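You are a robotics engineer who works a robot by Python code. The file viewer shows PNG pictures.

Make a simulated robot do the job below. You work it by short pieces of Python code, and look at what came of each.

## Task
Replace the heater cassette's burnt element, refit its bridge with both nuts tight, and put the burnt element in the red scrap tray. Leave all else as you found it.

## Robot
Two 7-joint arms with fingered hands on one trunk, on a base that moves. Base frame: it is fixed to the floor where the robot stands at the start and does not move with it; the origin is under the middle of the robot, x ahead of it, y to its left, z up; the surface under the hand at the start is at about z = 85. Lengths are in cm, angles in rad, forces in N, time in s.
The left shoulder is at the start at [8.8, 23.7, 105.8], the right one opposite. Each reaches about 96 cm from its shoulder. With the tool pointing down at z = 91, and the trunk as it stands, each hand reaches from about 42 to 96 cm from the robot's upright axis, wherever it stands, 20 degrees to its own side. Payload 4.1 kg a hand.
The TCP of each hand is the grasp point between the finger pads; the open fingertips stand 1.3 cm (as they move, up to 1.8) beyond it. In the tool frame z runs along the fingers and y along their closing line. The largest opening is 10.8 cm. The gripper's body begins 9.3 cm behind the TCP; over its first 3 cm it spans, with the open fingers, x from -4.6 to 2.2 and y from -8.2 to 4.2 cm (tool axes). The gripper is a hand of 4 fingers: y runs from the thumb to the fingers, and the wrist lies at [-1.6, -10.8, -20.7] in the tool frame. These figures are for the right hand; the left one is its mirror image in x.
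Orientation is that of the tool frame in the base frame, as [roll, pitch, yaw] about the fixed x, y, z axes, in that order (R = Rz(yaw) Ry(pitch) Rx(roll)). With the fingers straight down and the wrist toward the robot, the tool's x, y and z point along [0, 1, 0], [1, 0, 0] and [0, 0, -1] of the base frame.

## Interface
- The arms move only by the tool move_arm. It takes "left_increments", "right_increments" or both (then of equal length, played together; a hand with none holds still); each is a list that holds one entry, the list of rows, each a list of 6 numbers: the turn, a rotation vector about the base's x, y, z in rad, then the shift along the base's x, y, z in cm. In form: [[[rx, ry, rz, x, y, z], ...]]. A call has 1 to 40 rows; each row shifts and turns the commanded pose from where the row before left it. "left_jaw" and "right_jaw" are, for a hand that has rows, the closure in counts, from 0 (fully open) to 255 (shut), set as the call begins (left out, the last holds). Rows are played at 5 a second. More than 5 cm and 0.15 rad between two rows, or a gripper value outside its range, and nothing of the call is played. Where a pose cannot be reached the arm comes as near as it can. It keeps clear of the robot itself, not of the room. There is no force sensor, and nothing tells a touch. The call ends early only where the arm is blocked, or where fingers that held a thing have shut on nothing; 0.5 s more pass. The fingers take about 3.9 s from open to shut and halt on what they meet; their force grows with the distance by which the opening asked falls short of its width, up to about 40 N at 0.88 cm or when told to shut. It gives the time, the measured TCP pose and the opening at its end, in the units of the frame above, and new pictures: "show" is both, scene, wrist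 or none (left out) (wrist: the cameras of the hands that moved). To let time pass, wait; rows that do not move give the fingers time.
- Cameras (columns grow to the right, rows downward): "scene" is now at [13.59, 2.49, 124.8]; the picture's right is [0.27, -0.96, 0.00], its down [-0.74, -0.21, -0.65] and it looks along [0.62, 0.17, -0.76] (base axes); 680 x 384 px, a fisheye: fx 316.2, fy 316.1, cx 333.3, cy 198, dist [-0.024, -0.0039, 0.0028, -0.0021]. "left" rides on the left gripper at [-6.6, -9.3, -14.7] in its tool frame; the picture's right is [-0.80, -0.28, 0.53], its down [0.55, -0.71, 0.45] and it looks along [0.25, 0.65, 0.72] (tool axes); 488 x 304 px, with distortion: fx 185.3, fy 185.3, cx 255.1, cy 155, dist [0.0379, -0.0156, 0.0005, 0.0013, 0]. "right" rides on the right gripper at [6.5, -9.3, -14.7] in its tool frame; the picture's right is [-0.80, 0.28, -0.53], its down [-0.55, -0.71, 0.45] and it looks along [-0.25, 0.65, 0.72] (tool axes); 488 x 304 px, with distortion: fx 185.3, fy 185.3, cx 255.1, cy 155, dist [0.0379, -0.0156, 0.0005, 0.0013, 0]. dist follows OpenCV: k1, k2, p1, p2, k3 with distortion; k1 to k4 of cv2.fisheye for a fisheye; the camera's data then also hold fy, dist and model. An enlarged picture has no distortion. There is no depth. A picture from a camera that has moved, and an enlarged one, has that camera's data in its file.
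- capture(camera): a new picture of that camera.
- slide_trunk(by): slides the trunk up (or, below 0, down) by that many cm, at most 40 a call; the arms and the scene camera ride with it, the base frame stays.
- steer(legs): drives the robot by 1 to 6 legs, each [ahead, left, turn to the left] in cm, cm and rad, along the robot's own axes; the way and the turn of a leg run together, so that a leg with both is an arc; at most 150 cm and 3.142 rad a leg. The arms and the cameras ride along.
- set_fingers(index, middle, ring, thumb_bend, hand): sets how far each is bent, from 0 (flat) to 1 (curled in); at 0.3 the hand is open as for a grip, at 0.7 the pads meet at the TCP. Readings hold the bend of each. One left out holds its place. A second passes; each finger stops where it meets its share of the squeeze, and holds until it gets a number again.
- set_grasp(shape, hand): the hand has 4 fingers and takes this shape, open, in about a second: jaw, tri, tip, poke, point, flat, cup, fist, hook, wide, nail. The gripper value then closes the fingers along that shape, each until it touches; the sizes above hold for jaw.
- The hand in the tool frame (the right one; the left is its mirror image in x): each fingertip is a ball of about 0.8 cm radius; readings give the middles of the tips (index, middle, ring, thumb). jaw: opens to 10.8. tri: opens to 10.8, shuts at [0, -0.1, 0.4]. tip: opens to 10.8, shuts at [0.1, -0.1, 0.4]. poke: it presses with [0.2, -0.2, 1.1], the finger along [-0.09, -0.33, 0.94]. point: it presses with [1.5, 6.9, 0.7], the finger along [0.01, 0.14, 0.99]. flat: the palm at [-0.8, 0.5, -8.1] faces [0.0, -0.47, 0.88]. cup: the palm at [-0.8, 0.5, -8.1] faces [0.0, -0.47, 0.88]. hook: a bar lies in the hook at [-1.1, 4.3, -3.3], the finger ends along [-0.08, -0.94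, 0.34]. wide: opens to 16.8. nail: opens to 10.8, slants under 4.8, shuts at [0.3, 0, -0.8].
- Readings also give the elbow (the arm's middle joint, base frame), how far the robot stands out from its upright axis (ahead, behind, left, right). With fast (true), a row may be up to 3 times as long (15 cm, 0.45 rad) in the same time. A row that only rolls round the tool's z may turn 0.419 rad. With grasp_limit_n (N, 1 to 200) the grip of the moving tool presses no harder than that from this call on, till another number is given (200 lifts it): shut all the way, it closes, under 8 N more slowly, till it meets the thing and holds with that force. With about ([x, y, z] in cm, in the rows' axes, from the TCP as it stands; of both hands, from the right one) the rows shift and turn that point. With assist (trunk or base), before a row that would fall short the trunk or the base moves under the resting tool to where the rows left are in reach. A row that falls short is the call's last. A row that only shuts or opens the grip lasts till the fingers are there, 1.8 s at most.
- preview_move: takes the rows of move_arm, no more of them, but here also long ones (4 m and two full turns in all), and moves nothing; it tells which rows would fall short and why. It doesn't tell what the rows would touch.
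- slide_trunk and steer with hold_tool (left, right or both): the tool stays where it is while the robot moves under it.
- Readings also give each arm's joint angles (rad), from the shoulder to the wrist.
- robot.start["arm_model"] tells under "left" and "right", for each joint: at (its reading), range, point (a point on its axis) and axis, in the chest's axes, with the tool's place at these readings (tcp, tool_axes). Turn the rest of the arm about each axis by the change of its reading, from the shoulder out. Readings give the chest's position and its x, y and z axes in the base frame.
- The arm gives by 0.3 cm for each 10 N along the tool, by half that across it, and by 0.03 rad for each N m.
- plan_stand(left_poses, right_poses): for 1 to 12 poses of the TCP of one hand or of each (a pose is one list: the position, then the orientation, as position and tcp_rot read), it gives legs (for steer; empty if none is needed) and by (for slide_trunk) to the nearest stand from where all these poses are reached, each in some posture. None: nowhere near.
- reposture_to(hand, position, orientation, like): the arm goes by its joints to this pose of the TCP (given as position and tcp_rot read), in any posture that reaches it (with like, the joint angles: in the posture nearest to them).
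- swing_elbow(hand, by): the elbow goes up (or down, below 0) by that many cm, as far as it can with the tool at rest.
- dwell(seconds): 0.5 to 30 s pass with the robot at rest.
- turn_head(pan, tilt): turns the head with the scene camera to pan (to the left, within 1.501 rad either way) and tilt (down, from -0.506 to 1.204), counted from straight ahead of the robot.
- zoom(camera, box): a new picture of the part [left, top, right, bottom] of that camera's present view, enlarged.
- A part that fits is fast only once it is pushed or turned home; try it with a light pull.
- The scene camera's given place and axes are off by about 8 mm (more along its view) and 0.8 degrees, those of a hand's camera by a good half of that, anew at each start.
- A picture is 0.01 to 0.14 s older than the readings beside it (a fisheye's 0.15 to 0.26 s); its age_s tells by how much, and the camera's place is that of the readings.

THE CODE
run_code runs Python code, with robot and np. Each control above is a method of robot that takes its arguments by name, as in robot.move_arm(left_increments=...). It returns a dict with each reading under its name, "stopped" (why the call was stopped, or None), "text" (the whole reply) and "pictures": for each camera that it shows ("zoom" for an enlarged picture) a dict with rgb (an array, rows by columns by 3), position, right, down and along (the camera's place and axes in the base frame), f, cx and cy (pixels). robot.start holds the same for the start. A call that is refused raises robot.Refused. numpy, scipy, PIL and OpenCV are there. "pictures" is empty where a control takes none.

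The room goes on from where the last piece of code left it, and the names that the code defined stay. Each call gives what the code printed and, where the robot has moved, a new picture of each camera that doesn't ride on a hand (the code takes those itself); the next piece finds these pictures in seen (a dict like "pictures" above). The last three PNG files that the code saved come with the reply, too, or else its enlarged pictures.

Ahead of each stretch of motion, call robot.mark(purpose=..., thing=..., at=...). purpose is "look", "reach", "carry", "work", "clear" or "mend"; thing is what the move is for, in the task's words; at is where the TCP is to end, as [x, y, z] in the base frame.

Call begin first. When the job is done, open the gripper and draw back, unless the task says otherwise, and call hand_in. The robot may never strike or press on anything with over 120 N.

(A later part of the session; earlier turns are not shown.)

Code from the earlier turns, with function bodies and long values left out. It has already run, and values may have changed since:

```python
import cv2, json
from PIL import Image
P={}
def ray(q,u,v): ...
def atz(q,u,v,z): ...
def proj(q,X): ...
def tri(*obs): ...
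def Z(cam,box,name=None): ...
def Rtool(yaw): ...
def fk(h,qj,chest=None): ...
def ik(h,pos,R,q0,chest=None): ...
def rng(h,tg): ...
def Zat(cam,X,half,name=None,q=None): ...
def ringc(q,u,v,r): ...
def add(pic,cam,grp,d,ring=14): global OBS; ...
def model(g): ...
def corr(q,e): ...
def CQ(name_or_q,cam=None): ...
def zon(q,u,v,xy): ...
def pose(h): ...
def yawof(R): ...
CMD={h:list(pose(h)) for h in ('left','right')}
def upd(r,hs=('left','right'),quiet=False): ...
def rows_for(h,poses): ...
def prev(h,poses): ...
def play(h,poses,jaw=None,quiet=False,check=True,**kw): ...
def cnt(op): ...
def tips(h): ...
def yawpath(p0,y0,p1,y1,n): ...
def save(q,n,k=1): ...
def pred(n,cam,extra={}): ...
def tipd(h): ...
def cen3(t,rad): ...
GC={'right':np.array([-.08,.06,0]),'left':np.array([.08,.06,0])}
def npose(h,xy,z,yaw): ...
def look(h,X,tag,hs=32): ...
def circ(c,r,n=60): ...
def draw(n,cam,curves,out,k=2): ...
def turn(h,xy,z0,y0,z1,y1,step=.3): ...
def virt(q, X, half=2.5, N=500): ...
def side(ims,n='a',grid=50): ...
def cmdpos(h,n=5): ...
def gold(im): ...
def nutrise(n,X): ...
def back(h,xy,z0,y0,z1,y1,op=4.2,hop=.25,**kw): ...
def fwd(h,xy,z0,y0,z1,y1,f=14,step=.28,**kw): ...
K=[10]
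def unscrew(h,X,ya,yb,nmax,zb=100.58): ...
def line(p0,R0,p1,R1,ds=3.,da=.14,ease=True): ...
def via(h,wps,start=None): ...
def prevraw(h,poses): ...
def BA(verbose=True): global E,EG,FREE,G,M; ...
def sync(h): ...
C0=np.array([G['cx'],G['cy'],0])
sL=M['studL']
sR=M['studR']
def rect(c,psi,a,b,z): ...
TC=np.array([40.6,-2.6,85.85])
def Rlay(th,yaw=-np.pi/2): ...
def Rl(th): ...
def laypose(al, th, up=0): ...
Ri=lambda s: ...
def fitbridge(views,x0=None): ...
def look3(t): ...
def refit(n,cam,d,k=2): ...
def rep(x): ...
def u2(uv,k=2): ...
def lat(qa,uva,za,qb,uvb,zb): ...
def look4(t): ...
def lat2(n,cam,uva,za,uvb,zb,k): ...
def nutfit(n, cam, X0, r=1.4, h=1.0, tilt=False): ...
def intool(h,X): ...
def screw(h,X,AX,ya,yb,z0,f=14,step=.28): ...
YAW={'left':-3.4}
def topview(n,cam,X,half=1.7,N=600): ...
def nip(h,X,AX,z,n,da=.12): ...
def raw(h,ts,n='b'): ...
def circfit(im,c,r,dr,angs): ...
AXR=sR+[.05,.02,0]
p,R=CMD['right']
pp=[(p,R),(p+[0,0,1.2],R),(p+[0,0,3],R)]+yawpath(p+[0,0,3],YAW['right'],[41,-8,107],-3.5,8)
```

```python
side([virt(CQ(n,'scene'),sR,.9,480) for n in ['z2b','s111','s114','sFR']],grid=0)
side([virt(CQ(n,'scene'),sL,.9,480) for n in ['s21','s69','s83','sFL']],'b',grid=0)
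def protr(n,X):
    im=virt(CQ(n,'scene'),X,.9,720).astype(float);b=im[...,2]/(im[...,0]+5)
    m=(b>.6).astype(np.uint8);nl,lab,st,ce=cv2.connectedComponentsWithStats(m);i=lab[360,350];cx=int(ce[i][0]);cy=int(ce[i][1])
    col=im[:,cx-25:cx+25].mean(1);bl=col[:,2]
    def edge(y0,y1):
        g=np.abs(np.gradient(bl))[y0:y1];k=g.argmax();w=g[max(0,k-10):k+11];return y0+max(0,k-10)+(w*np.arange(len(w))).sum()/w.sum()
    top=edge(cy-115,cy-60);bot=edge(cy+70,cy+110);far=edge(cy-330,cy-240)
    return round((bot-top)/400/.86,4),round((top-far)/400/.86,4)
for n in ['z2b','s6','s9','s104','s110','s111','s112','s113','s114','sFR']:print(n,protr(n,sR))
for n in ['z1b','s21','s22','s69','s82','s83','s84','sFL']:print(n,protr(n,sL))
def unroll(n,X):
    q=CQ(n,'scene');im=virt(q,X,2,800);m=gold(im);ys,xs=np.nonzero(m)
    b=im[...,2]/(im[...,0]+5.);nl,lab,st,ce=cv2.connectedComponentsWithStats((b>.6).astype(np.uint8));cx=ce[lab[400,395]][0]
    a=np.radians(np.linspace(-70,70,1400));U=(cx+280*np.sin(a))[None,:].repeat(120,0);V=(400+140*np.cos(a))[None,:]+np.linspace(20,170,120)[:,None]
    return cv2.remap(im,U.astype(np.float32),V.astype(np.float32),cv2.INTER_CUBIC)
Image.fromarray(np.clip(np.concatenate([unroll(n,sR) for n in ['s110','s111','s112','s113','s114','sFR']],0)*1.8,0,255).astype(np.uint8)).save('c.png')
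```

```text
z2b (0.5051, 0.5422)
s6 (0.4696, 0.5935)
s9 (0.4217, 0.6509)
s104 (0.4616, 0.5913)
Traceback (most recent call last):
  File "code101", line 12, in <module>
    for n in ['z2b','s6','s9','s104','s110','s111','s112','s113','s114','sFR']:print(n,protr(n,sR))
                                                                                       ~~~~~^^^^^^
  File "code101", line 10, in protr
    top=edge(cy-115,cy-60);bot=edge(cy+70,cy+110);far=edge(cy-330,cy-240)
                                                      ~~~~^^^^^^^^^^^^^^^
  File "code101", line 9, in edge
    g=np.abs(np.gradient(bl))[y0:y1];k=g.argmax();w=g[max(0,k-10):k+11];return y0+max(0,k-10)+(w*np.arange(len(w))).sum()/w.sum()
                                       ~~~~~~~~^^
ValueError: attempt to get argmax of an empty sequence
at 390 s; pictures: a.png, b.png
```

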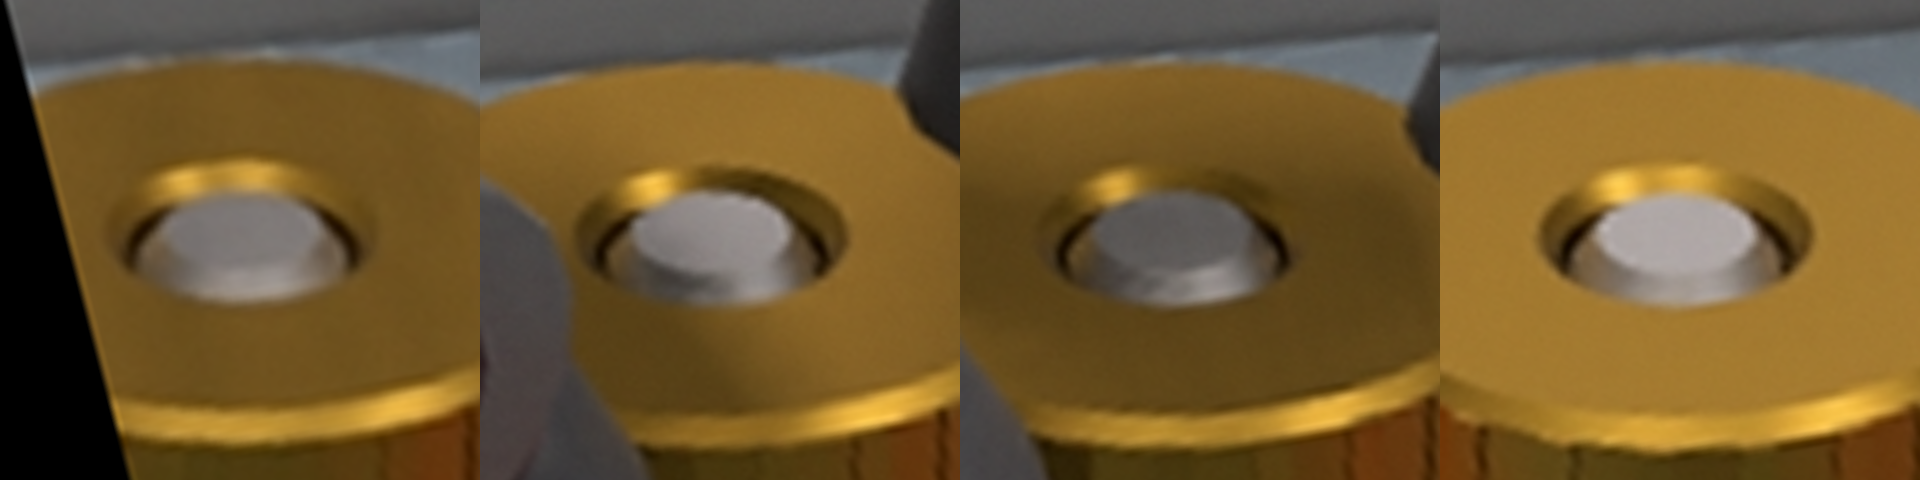

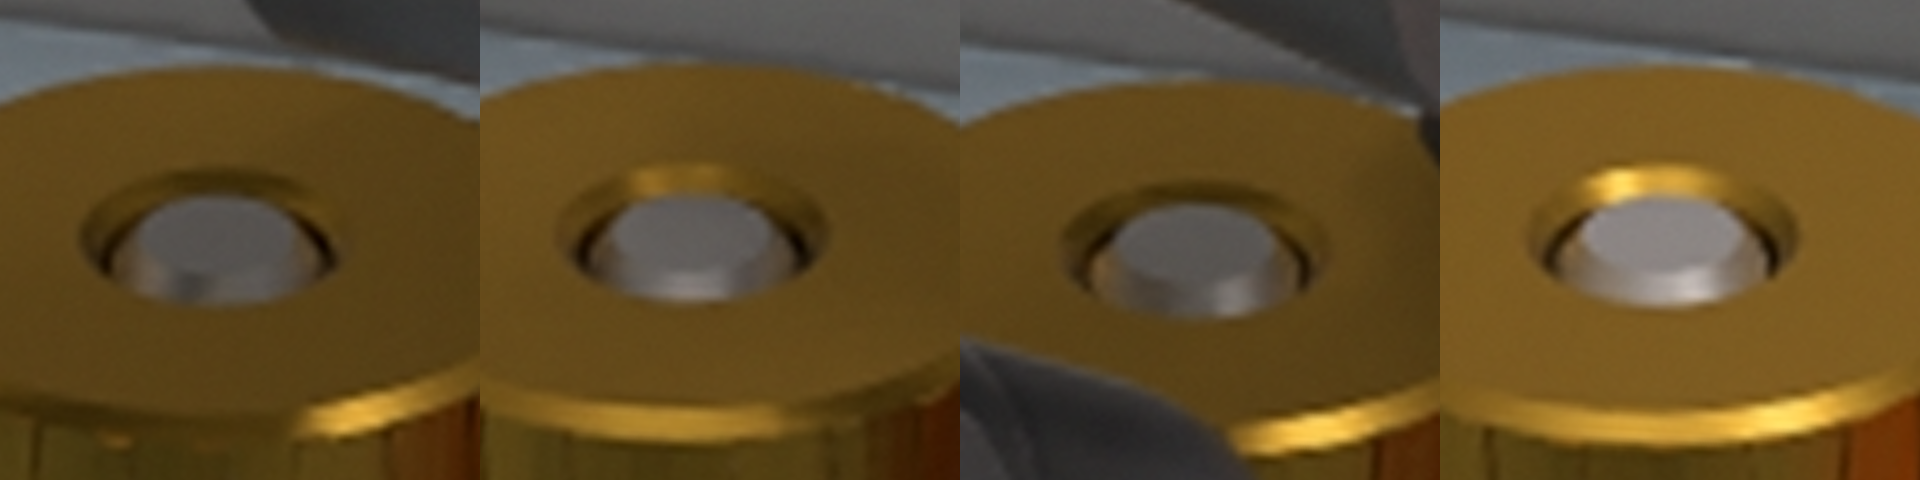

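```python
def protr(n,X):
    im=virt(CQ(n,'scene'),X,.9,720).astype(float);b=im[...,2]/(im[...,0]+5)
    nl,lab,st,ce=cv2.connectedComponentsWithStats((b>.6).astype(np.uint8));i=lab[360,350];cx=int(ce[i][0]);cy=int(ce[i][1])
    bl=im[:,cx-30:cx+30,2].mean(1)
    def edge(y0,y1):
        g=np.abs(np.gradient(bl));k=y0+g[y0:y1].argmax();w=np.clip(g[k-10:k+11]-.25*g[k],0,None);return k-10+(w*np.arange(21)).sum()/w.sum()
    top=edge(cy-115,cy-60);bot=edge(cy+60,cy+110);far=edge(max(12,cy-330),cy-240)
    return round((bot-top)/344,4),round((top-far)/344,4),round(((bot+far)/2-top)/344,4)
for X,ns in ((sR,['z1b','z2b','s6','s9','s104','s111','s112','s113','s114','sFR']),(sL,['z1b','s21','s22','s69','s82','s83','s84','s90','sFL'])):
    for n in ns:
        try:print(n,protr(n,X))
        except Exception as e:print(n,'-')
    print()
def unroll(n,X):
    q=CQ(n,'scene');im=virt(q,X,2,800)
    b=im[...,2]/(im[...,0]+5.);nl,lab,st,ce=cv2.connectedComponentsWithStats((b>.6).astype(np.uint8));cx=ce[lab[400,395]][0]
    a=np.radians(np.linspace(-70,70,1400));U=(cx+280*np.sin(a))[None,:].repeat(120,0);V=(400+140*np.cos(a))[None,:]+np.linspace(20,170,120)[:,None]
    return cv2.remap(im,U.astype(np.float32),V.astype(np.float32),cv2.INTER_CUBIC)
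Image.fromarray(np.clip(np.concatenate([unroll(n,sR) for n in ['s111','s112','s113','s114','sFR']]+[unroll(n,sL) for n in ['s83','s84','sFL']],0)*1.8,0,255).astype(np.uint8)).save('c.png')
```

```text
z1b (0.503, 0.5447, -0.0209)
z2b (0.5065, 0.5428, -0.0181)
s6 (0.3728, 0.5933, -0.1103)
s9 (0.3976, 0.6575, -0.1299)
s104 (0.4603, 0.5915, -0.0656)
s111 (0.4961, 0.5305, -0.0172)
s112 (0.4979, 0.5357, -0.0189)
s113 (0.4994, 0.5478, -0.0242)
s114 (0.5001, 0.5521, -0.026)
sFR (0.4945, 0.5622, -0.0339)

z1b (0.446, 0.5763, -0.0651)
s21 (0.475, 0.573, -0.049)
s22 (0.3664, 0.6615, -0.1475)
s69 (0.4526, 0.5727, -0.0601)
s82 (0.4905, 0.5332, -0.0213)
s83 (0.4918, 0.5352, -0.0217)
s84 (0.4881, 0.587, -0.0495)
s90 (0.4849, 0.5512, -0.0331)
sFL (0.4882, 0.5585, -0.0352)
at 390 s; pictures: c.png
```

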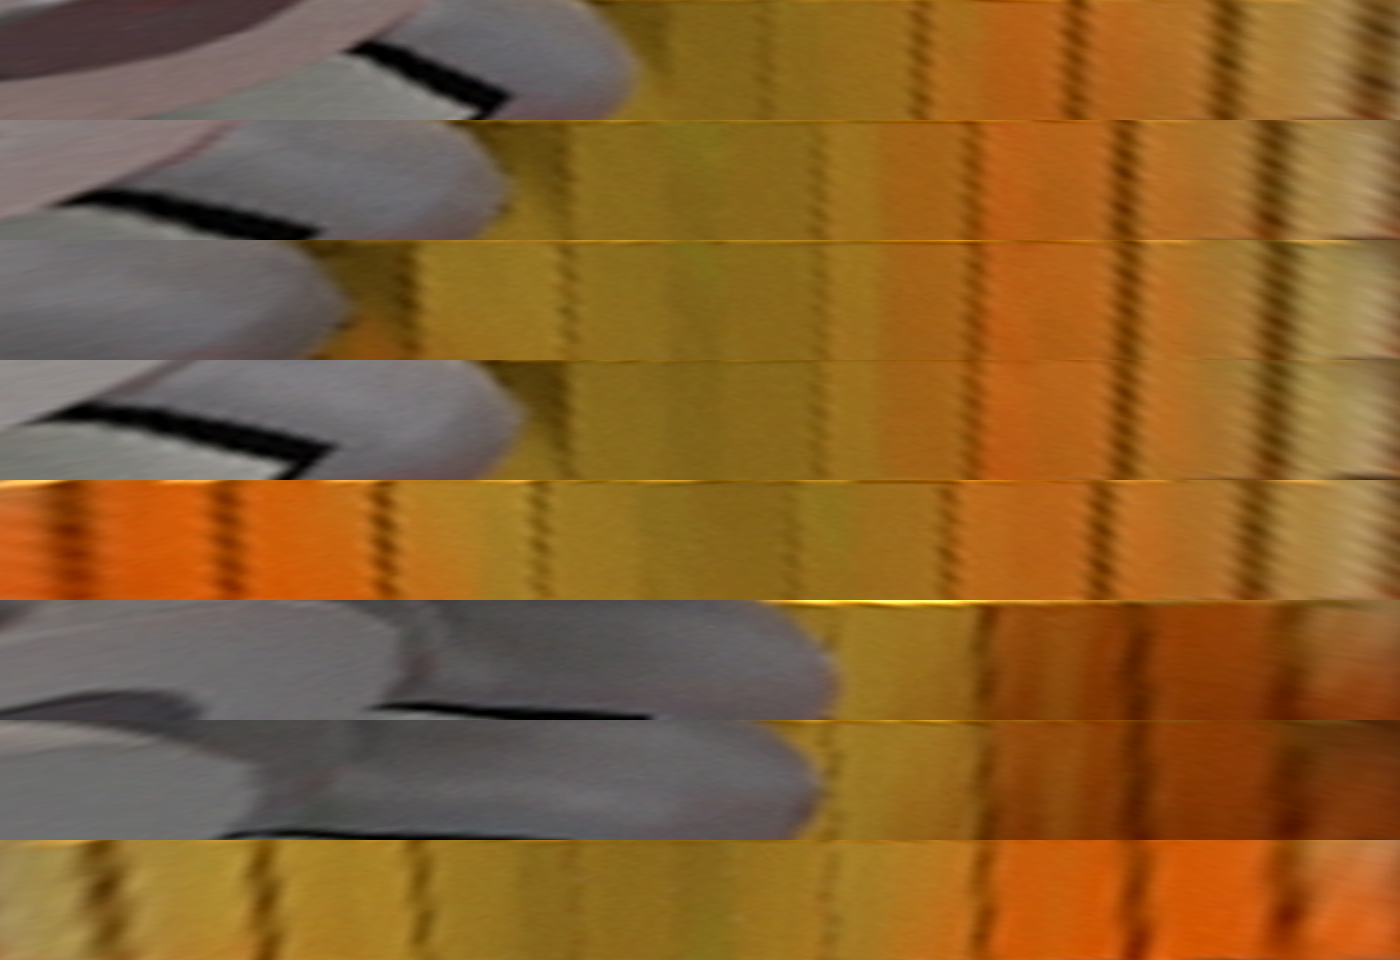

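```python
sync('right');GC['right']=np.array([-.04,-.03,0]);AXR=sR+[.02,.03,0]
g=npose('right',AXR,100.7,-1.6)
robot.mark(purpose='mend',thing='right bridge nut',at=[float(x) for x in g[0]])
pp=yawpath(CMD['right'][0],-3.5,g[0]+[0,0,3],-1.65,13)+[(g[0]+[0,0,dz],g[1]) for dz in (2,1.1,.4,0)]
play('right',pp,jaw=cnt(4.2));YAW['right']=-1.6
K[0]+=1;look('right',sR,str(K[0]));tA=str(K[0])
side([P['r'+t]['rgb'] for t in ['103',tA]],'b',0);side([virt(CQ('s'+tA,'scene'),sR,3.5,700),topview('r'+tA,'right',sR,1.8,700)],grid=70)
```

```text
sync right [ 0.113 -0.013 -0.038]
t 394.5 right [ 43.69  11.6  100.7 ] err [ 0.014 -0.027  0.   ] rot [-0.    -0.005 -1.6  ] rerr [-0.005  0.     0.   ] open 4.3 
   tips [[0.9, 2.82, 0.45], [-1.0, 2.82, 0.36], [-2.72, -0.81, -5.97], [-0.21, -2.89, 0.22]] q [2.311, 0.384, -2.023, 1.309, -0.939, 1.785, -0.546] elbow [28.43, -6.24, 132.17]
at 395 s; pictures: scene, b.png, a.png
```

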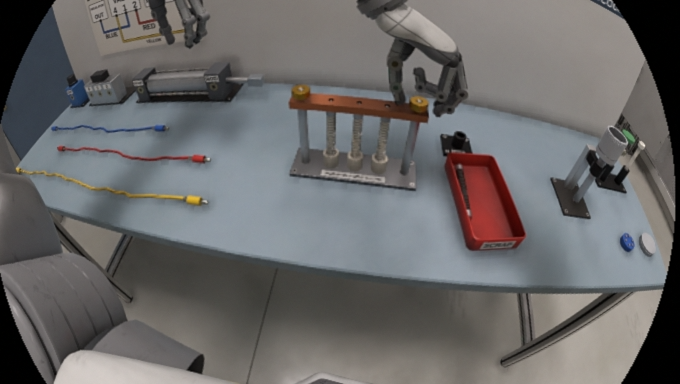

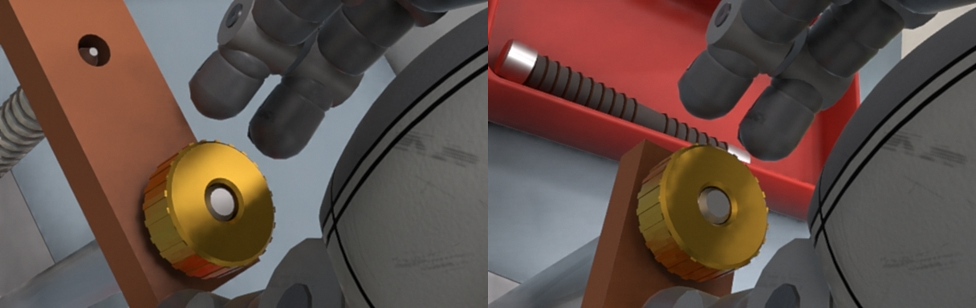

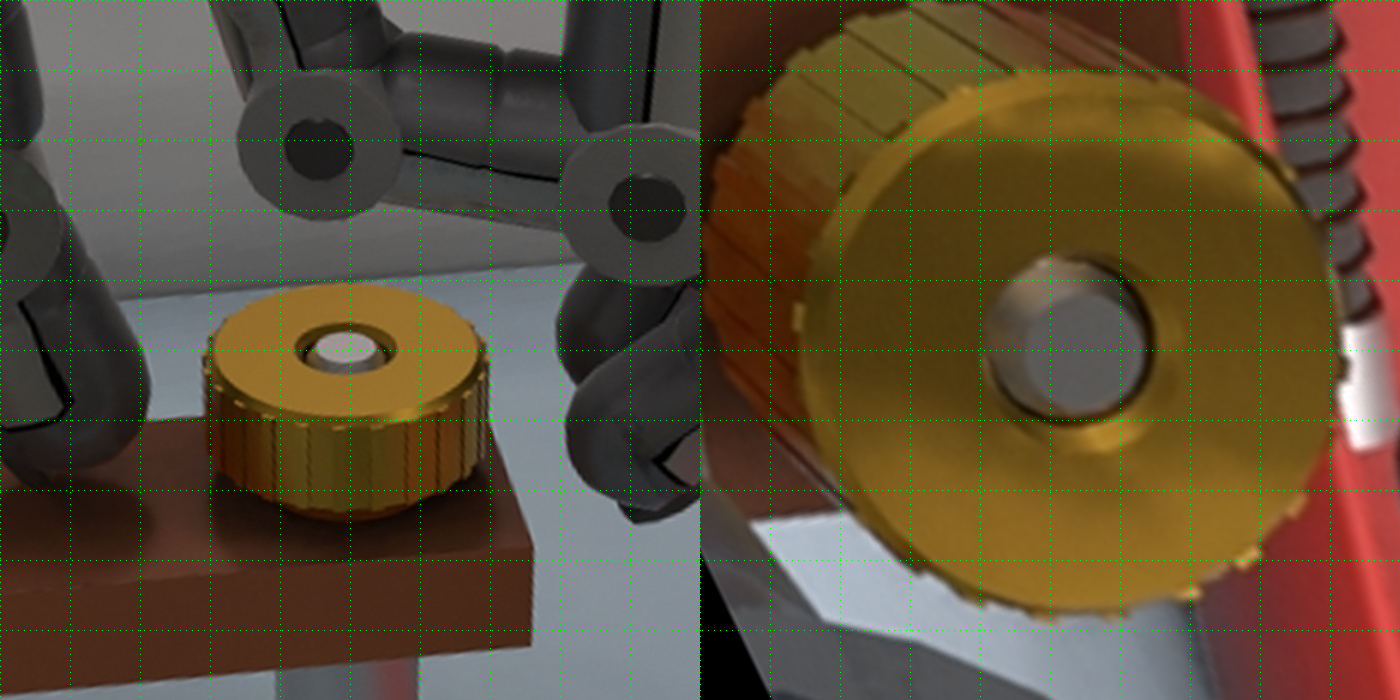

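```python
robot.mark(purpose='work',thing='right bridge nut',at=[float(x) for x in g[0]])
play('right',[npose('right',AXR,100.62,-1.6)]*7,jaw=255,grasp_limit_n=27);K[0]+=1;look('right',sR,str(K[0]))
nip('right',sR,AXR,100.62,3,.1)
def showrib(ts):
    Image.fromarray(np.clip(np.concatenate([unroll('s'+str(n),sR) for n in ts],0)*1.8,0,255).astype(np.uint8)).save('b.png')
    for n in ts:
        try:print(n,protr('s'+str(n),sR))
        except Exception:print(n,'-')
showrib(['114',tA]+list(range(K[0]-3,K[0]+1)))
```

```text
t 397.6 right [ 43.71  11.61 100.72] err [ 0.034 -0.017  0.1  ] rot [ 0.001 -0.006 -1.599] rerr [-0.006 -0.001  0.001] open 1.93 
   tips [[0.89, 1.57, 0.35], [-1.02, 1.53, 0.41], [-2.67, -0.4, -7.15], [-0.16, -1.98, 0.3]] q [2.311, 0.384, -2.023, 1.307, -0.939, 1.785, -0.546] elbow [28.43, -6.24, 132.17]
t 398.3 right [ 43.69  11.59 100.72] err [ 0.018 -0.033  0.1  ] rot [-0.002 -0.01  -1.698] rerr [-0.009  0.003  0.002] open 1.89 
   tips [[0.97, 1.54, 0.46], [-1.02, 1.53, 0.41], [-2.67, -0.4, -7.15], [-0.16, -1.98, 0.3]] q [2.299, 0.372, -2.037, 1.271, -0.894, 1.819, -0.483] elbow [28.49, -5.59, 131.66]
t 399.0 right [ 43.66  11.61 100.7 ] err [-0.009 -0.01   0.08 ] rot [-0.001 -0.012 -1.796] rerr [-0.011  0.004  0.004] open 1.62 
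   tips [[0.98, 1.44, 0.32], [-0.77, 1.51, 0.6], [-2.67, -0.4, -7.15], [-0.16, -1.98, 0.3]] q [2.283, 0.363, -2.049, 1.236, -0.848, 1.85, -0.415] elbow [28.98, -5.48, 131.01]
t 399.7 right [ 43.63  11.63 100.7 ] err [-0.035  0.013  0.08 ] rot [ 0.003 -0.012 -1.897] rerr [-0.012  0.001  0.003] open 1.6 
   tips [[1.12, 1.48, 0.34], [-0.68, 1.64, 0.49], [-2.67, -0.4, -7.15], [-0.16, -1.98, 0.3]] q [2.272, 0.358, -2.061, 1.21, -0.803, 1.869, -0.34] elbow [29.34, -5.48, 130.9]
114 (0.5001, 0.5521, -0.026)
115 (0.5114, 0.546, -0.0173)
116 (0.5062, 0.5439, -0.0188)
117 (0.5191, 0.5358, -0.0084)
118 (0.5152, 0.5328, -0.0088)
119 (0.5245, 0.5355, -0.0055)
at 400 s; pictures: scene, c.png, a.png, b.png
```

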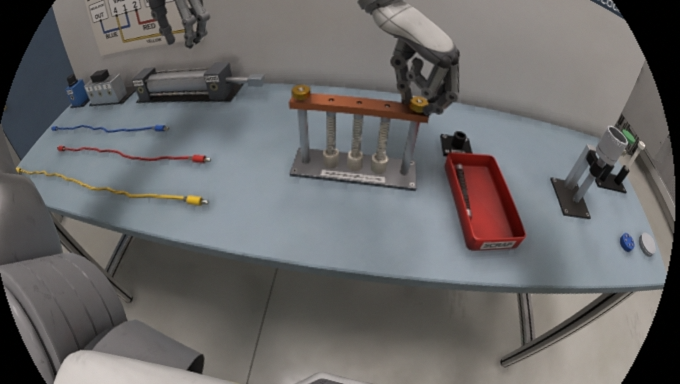

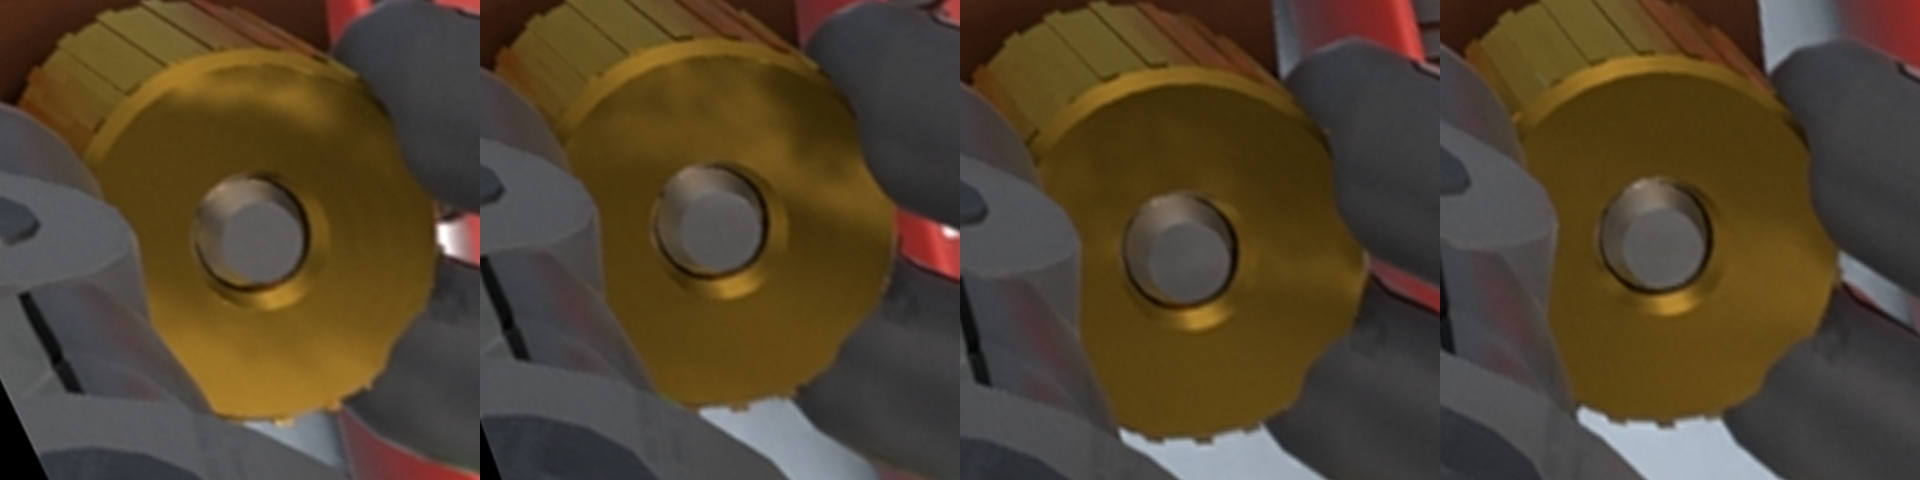

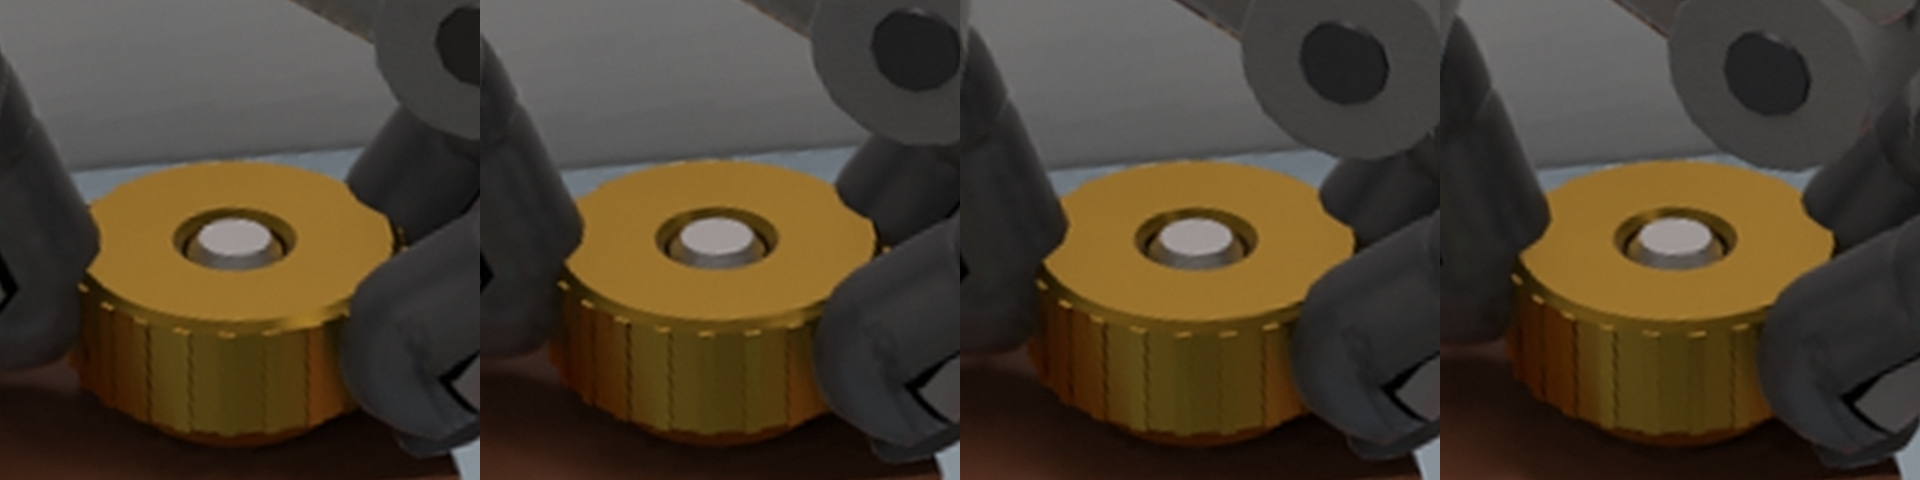

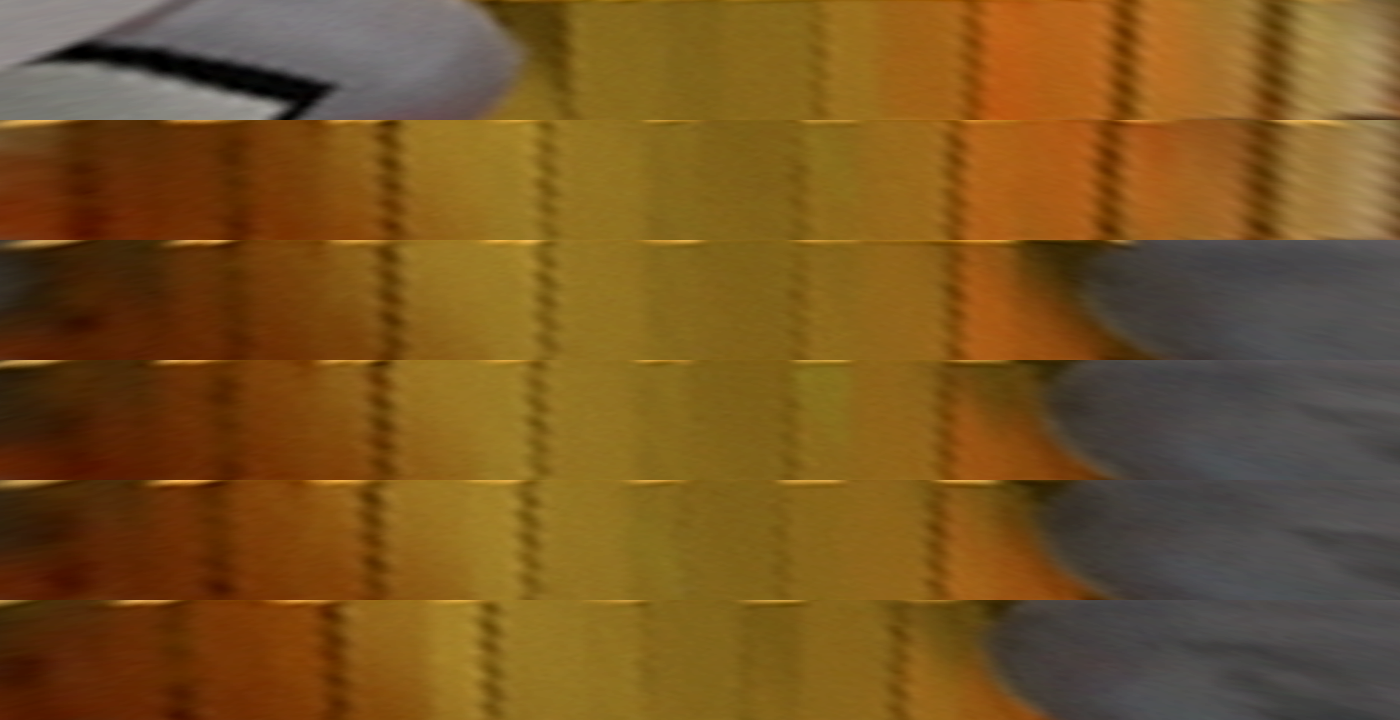

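```python
nip('right',sR,AXR,100.62,3,.1)
showrib(list(range(K[0]-4,K[0]+1)))
```

```text
t 400.4 right [ 43.65  11.62 100.73] err [-0.011  0.006  0.11 ] rot [ 0.    -0.013 -1.989] rerr [-0.011  0.005  0.011] open 1.55 
   tips [[1.12, 1.48, 0.34], [-0.68, 1.64, 0.49], [-2.67, -0.4, -7.15], [-0.16, -1.98, 0.3]] q [2.267, 0.351, -2.087, 1.182, -0.745, 1.885, -0.284] elbow [29.23, -5.35, 130.33]
t 401.1 right [ 43.69  11.61 100.65] err [ 0.034 -0.002  0.03 ] rot [-0.002 -0.009 -2.094] rerr [-0.006  0.006  0.006] open 1.55 
   tips [[1.12, 1.48, 0.34], [-1.11, 1.47, 0.32], [-2.67, -0.4, -7.15], [-0.1, -1.93, 0.34]] q [2.25, 0.349, -2.098, 1.154, -0.695, 1.902, -0.208] elbow [29.6, -5.27, 129.62]
t 401.8 right [ 43.6   11.7  100.57] err [-0.051  0.09  -0.05 ] rot [-0.003 -0.011 -2.193] rerr [-0.007  0.009  0.007] open 1.6 
   tips [[1.01, 1.62, 0.48], [-0.97, 1.38, 0.4], [-2.67, -0.4, -7.15], [-0.1, -1.93, 0.34]] q [2.238, 0.349, -2.108, 1.133, -0.646, 1.915, -0.131] elbow [29.78, -5.52, 129.26]
118 (0.5152, 0.5328, -0.0088)
119 (0.5245, 0.5355, -0.0055)
120 (0.4699, 0.5317, -0.0309)
121 (0.5308, 0.5033, 0.0138)
122 (0.524, 0.5213, 0.0013)
at 402 s; pictures: scene, c.png, a.png, b.png
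```

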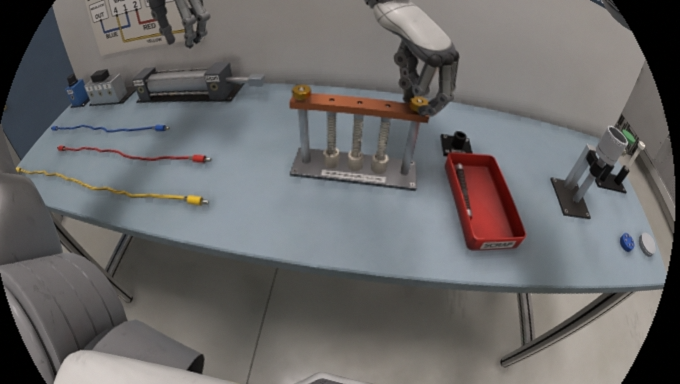

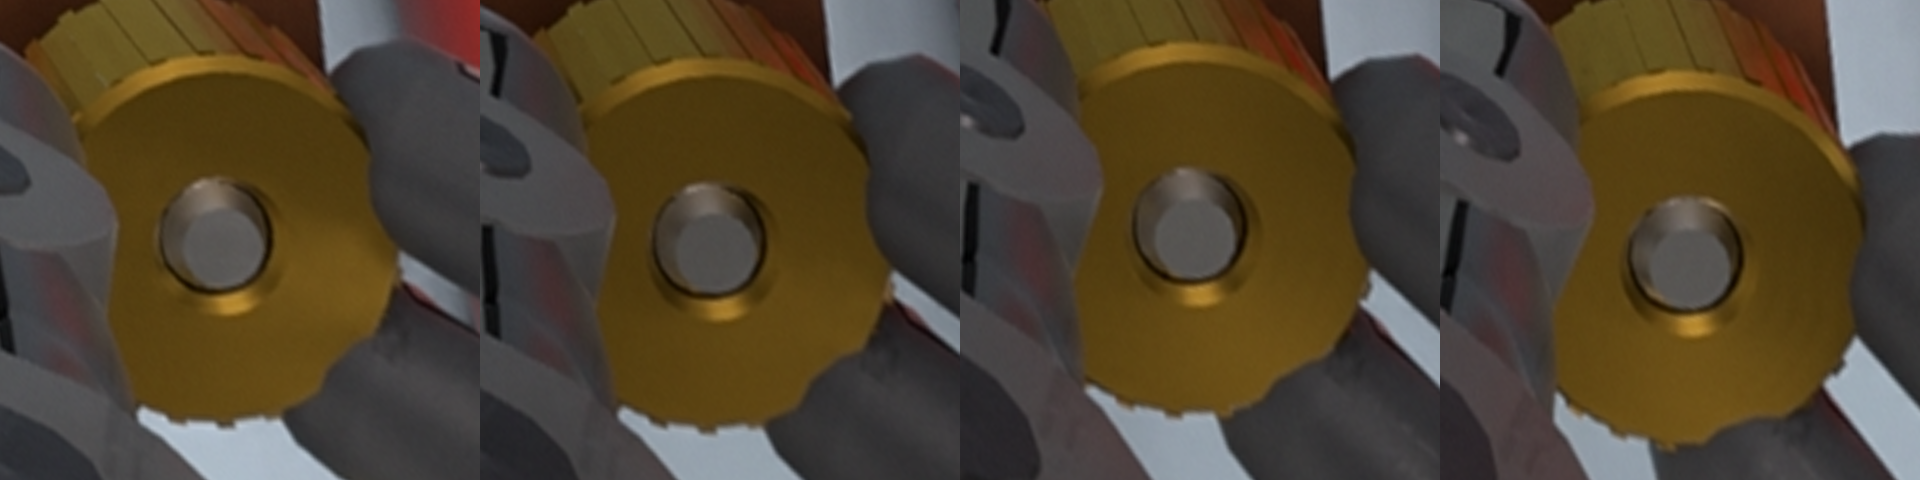

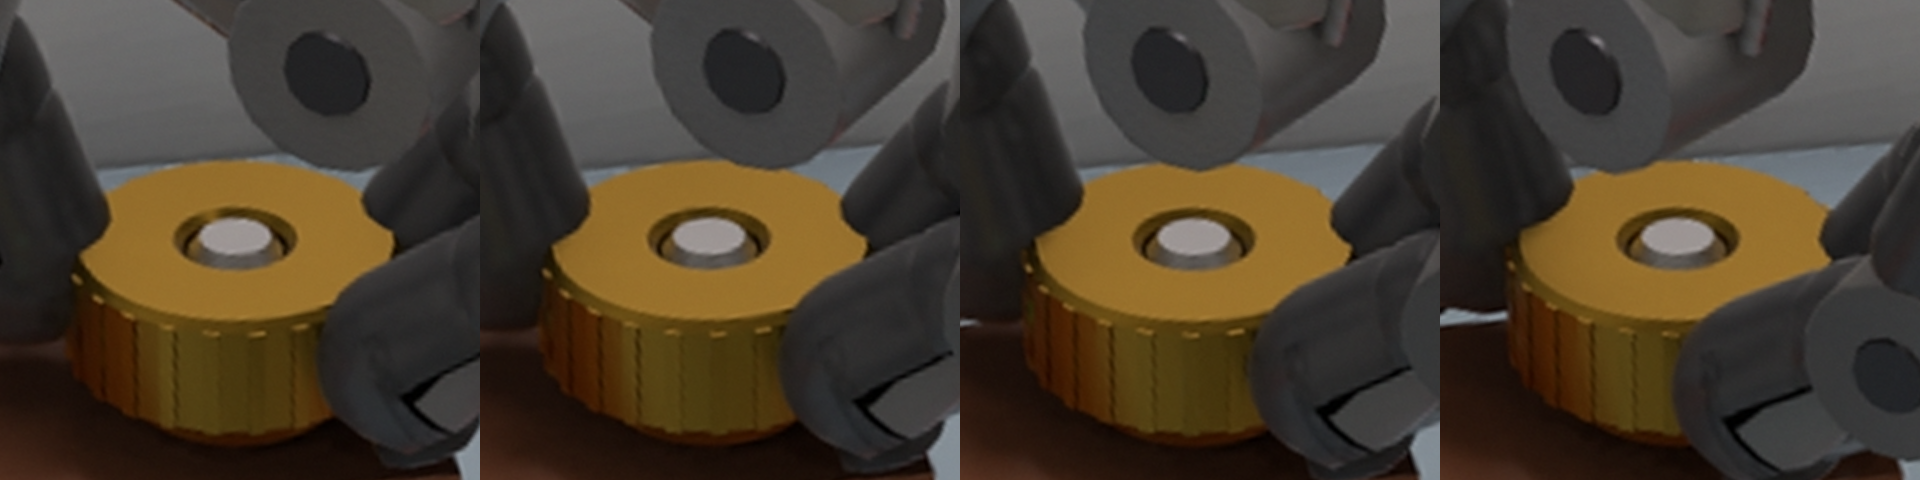

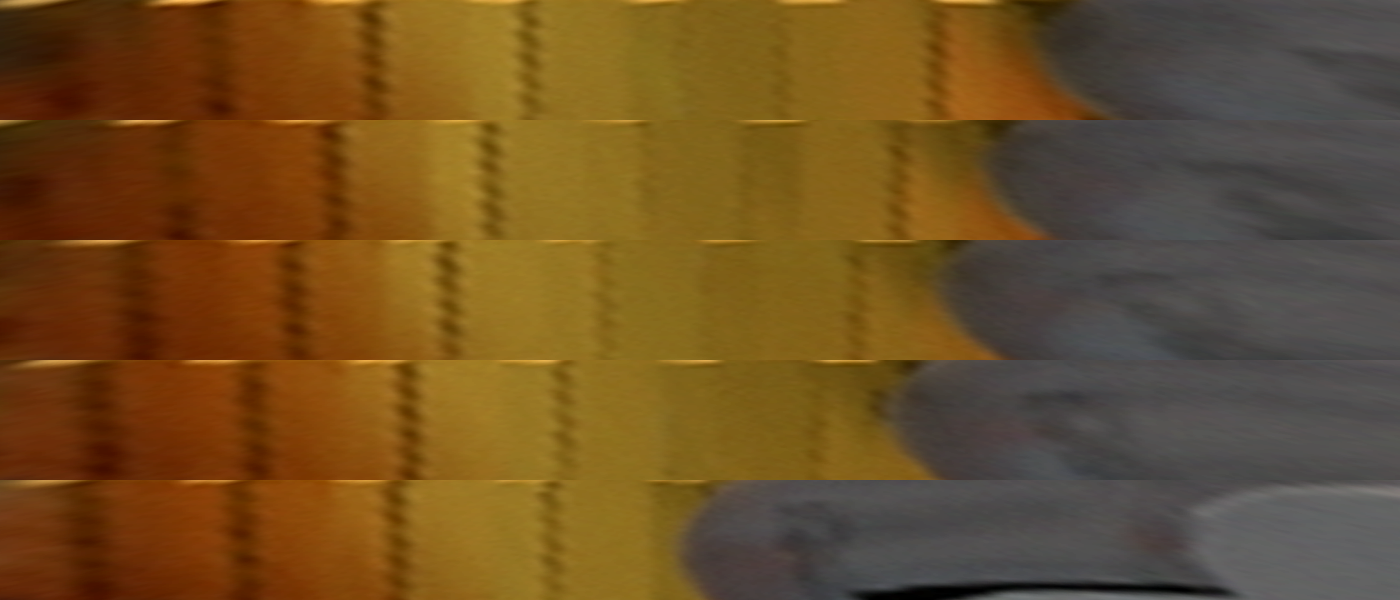

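```python
p,R=CMD['right'];tB=str(K[0])
robot.mark(purpose='clear',thing='right bridge nut',at=[40,-8,107])
pp=[(p,R),(p+[0,0,1.2],R),(p+[0,0,3],R)]+yawpath(p+[0,0,3],YAW['right'],[40,-8,107],-1.2,8)
play('right',pp,jaw=cnt(5))
K[0]+=1;Zat('scene',sR,32,'s%d'%K[0]);Zat('scene',sL,32,'sFL2')
Image.fromarray(np.clip(np.concatenate([unroll('s'+tB,sR),unroll('s%d'%K[0],sR),unroll('sFL',sL),unroll('sFL2',sL)],0)*1.8,0,255).astype(np.uint8)).save('b.png')
save(Zat('scene',C0+[0,-1,93],80,'sF3'),'a');save(Zat('scene',TC+[3,0,2],66,'sF4'),'c')
```

```text
t 405.7 right [ 40.11  -8.03 107.15] err [ 0.11 -0.03  0.15] rot [-0.    -0.012 -1.203] rerr [-0.011 -0.004 -0.003] open 5.11 
   tips [[0.97, 3.31, 0.4], [-1.01, 3.34, 0.4], [-2.75, -0.75, -6.02], [-0.21, -3.19, 0.33]] q [2.447, 0.976, -2.016, 1.84, -1.267, 1.707, -0.922] elbow [19.73, -26.9, 137.47]
at 406 s; pictures: scene, b.png, a.png, c.png
```

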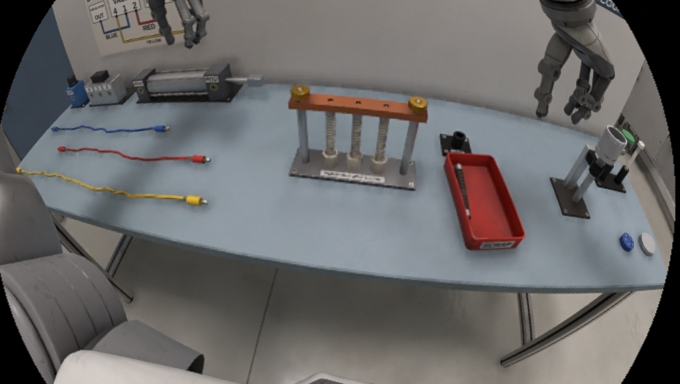

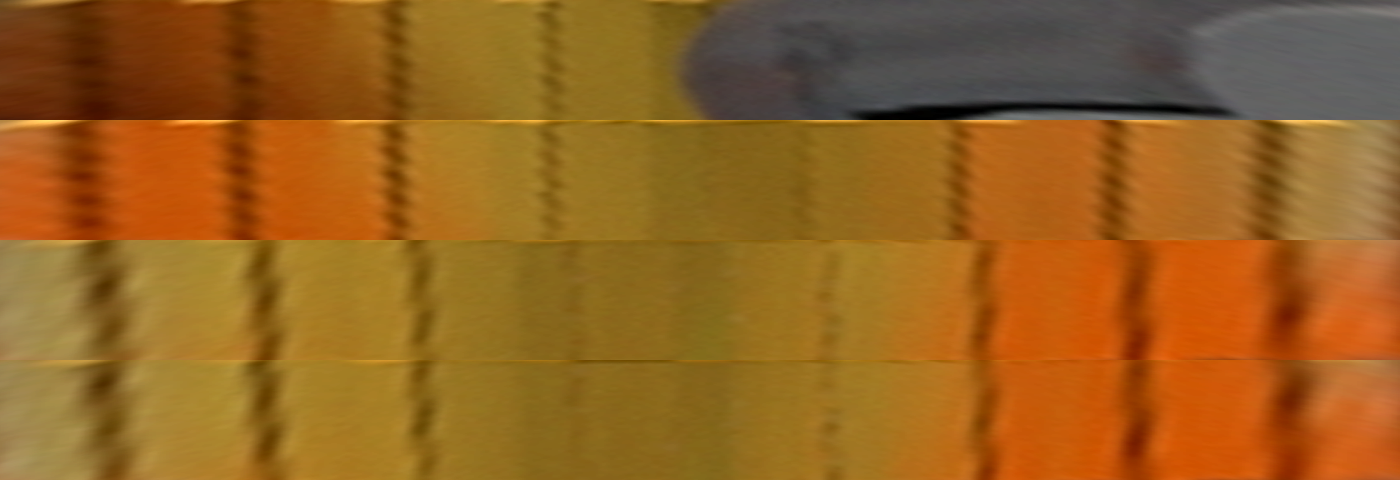

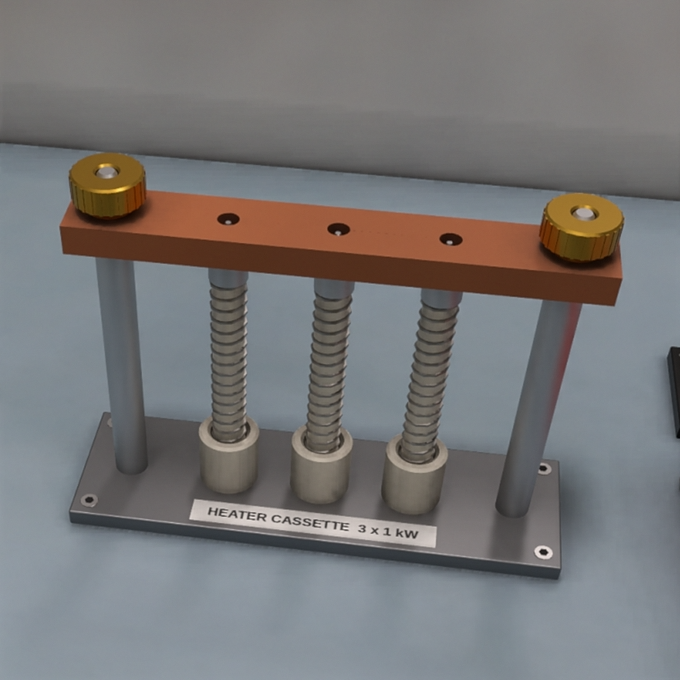

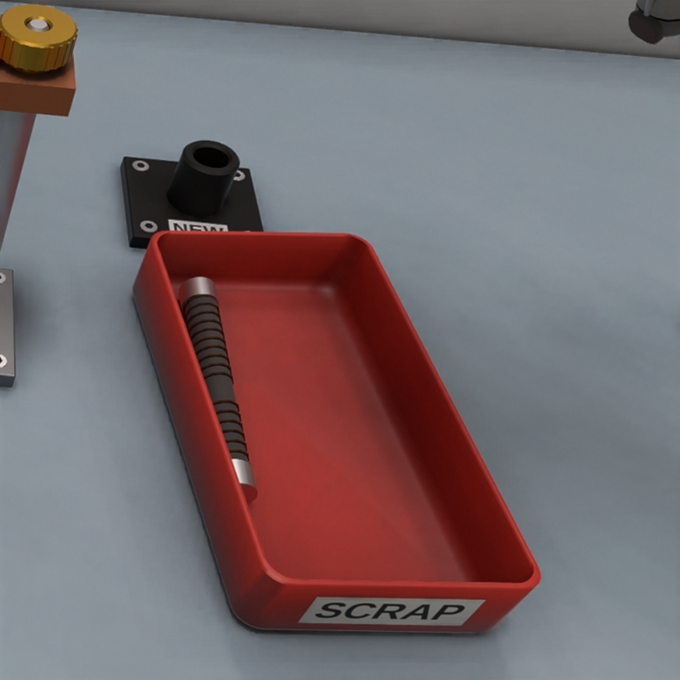

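Request:
hand_in()

```text
Handed in.
```

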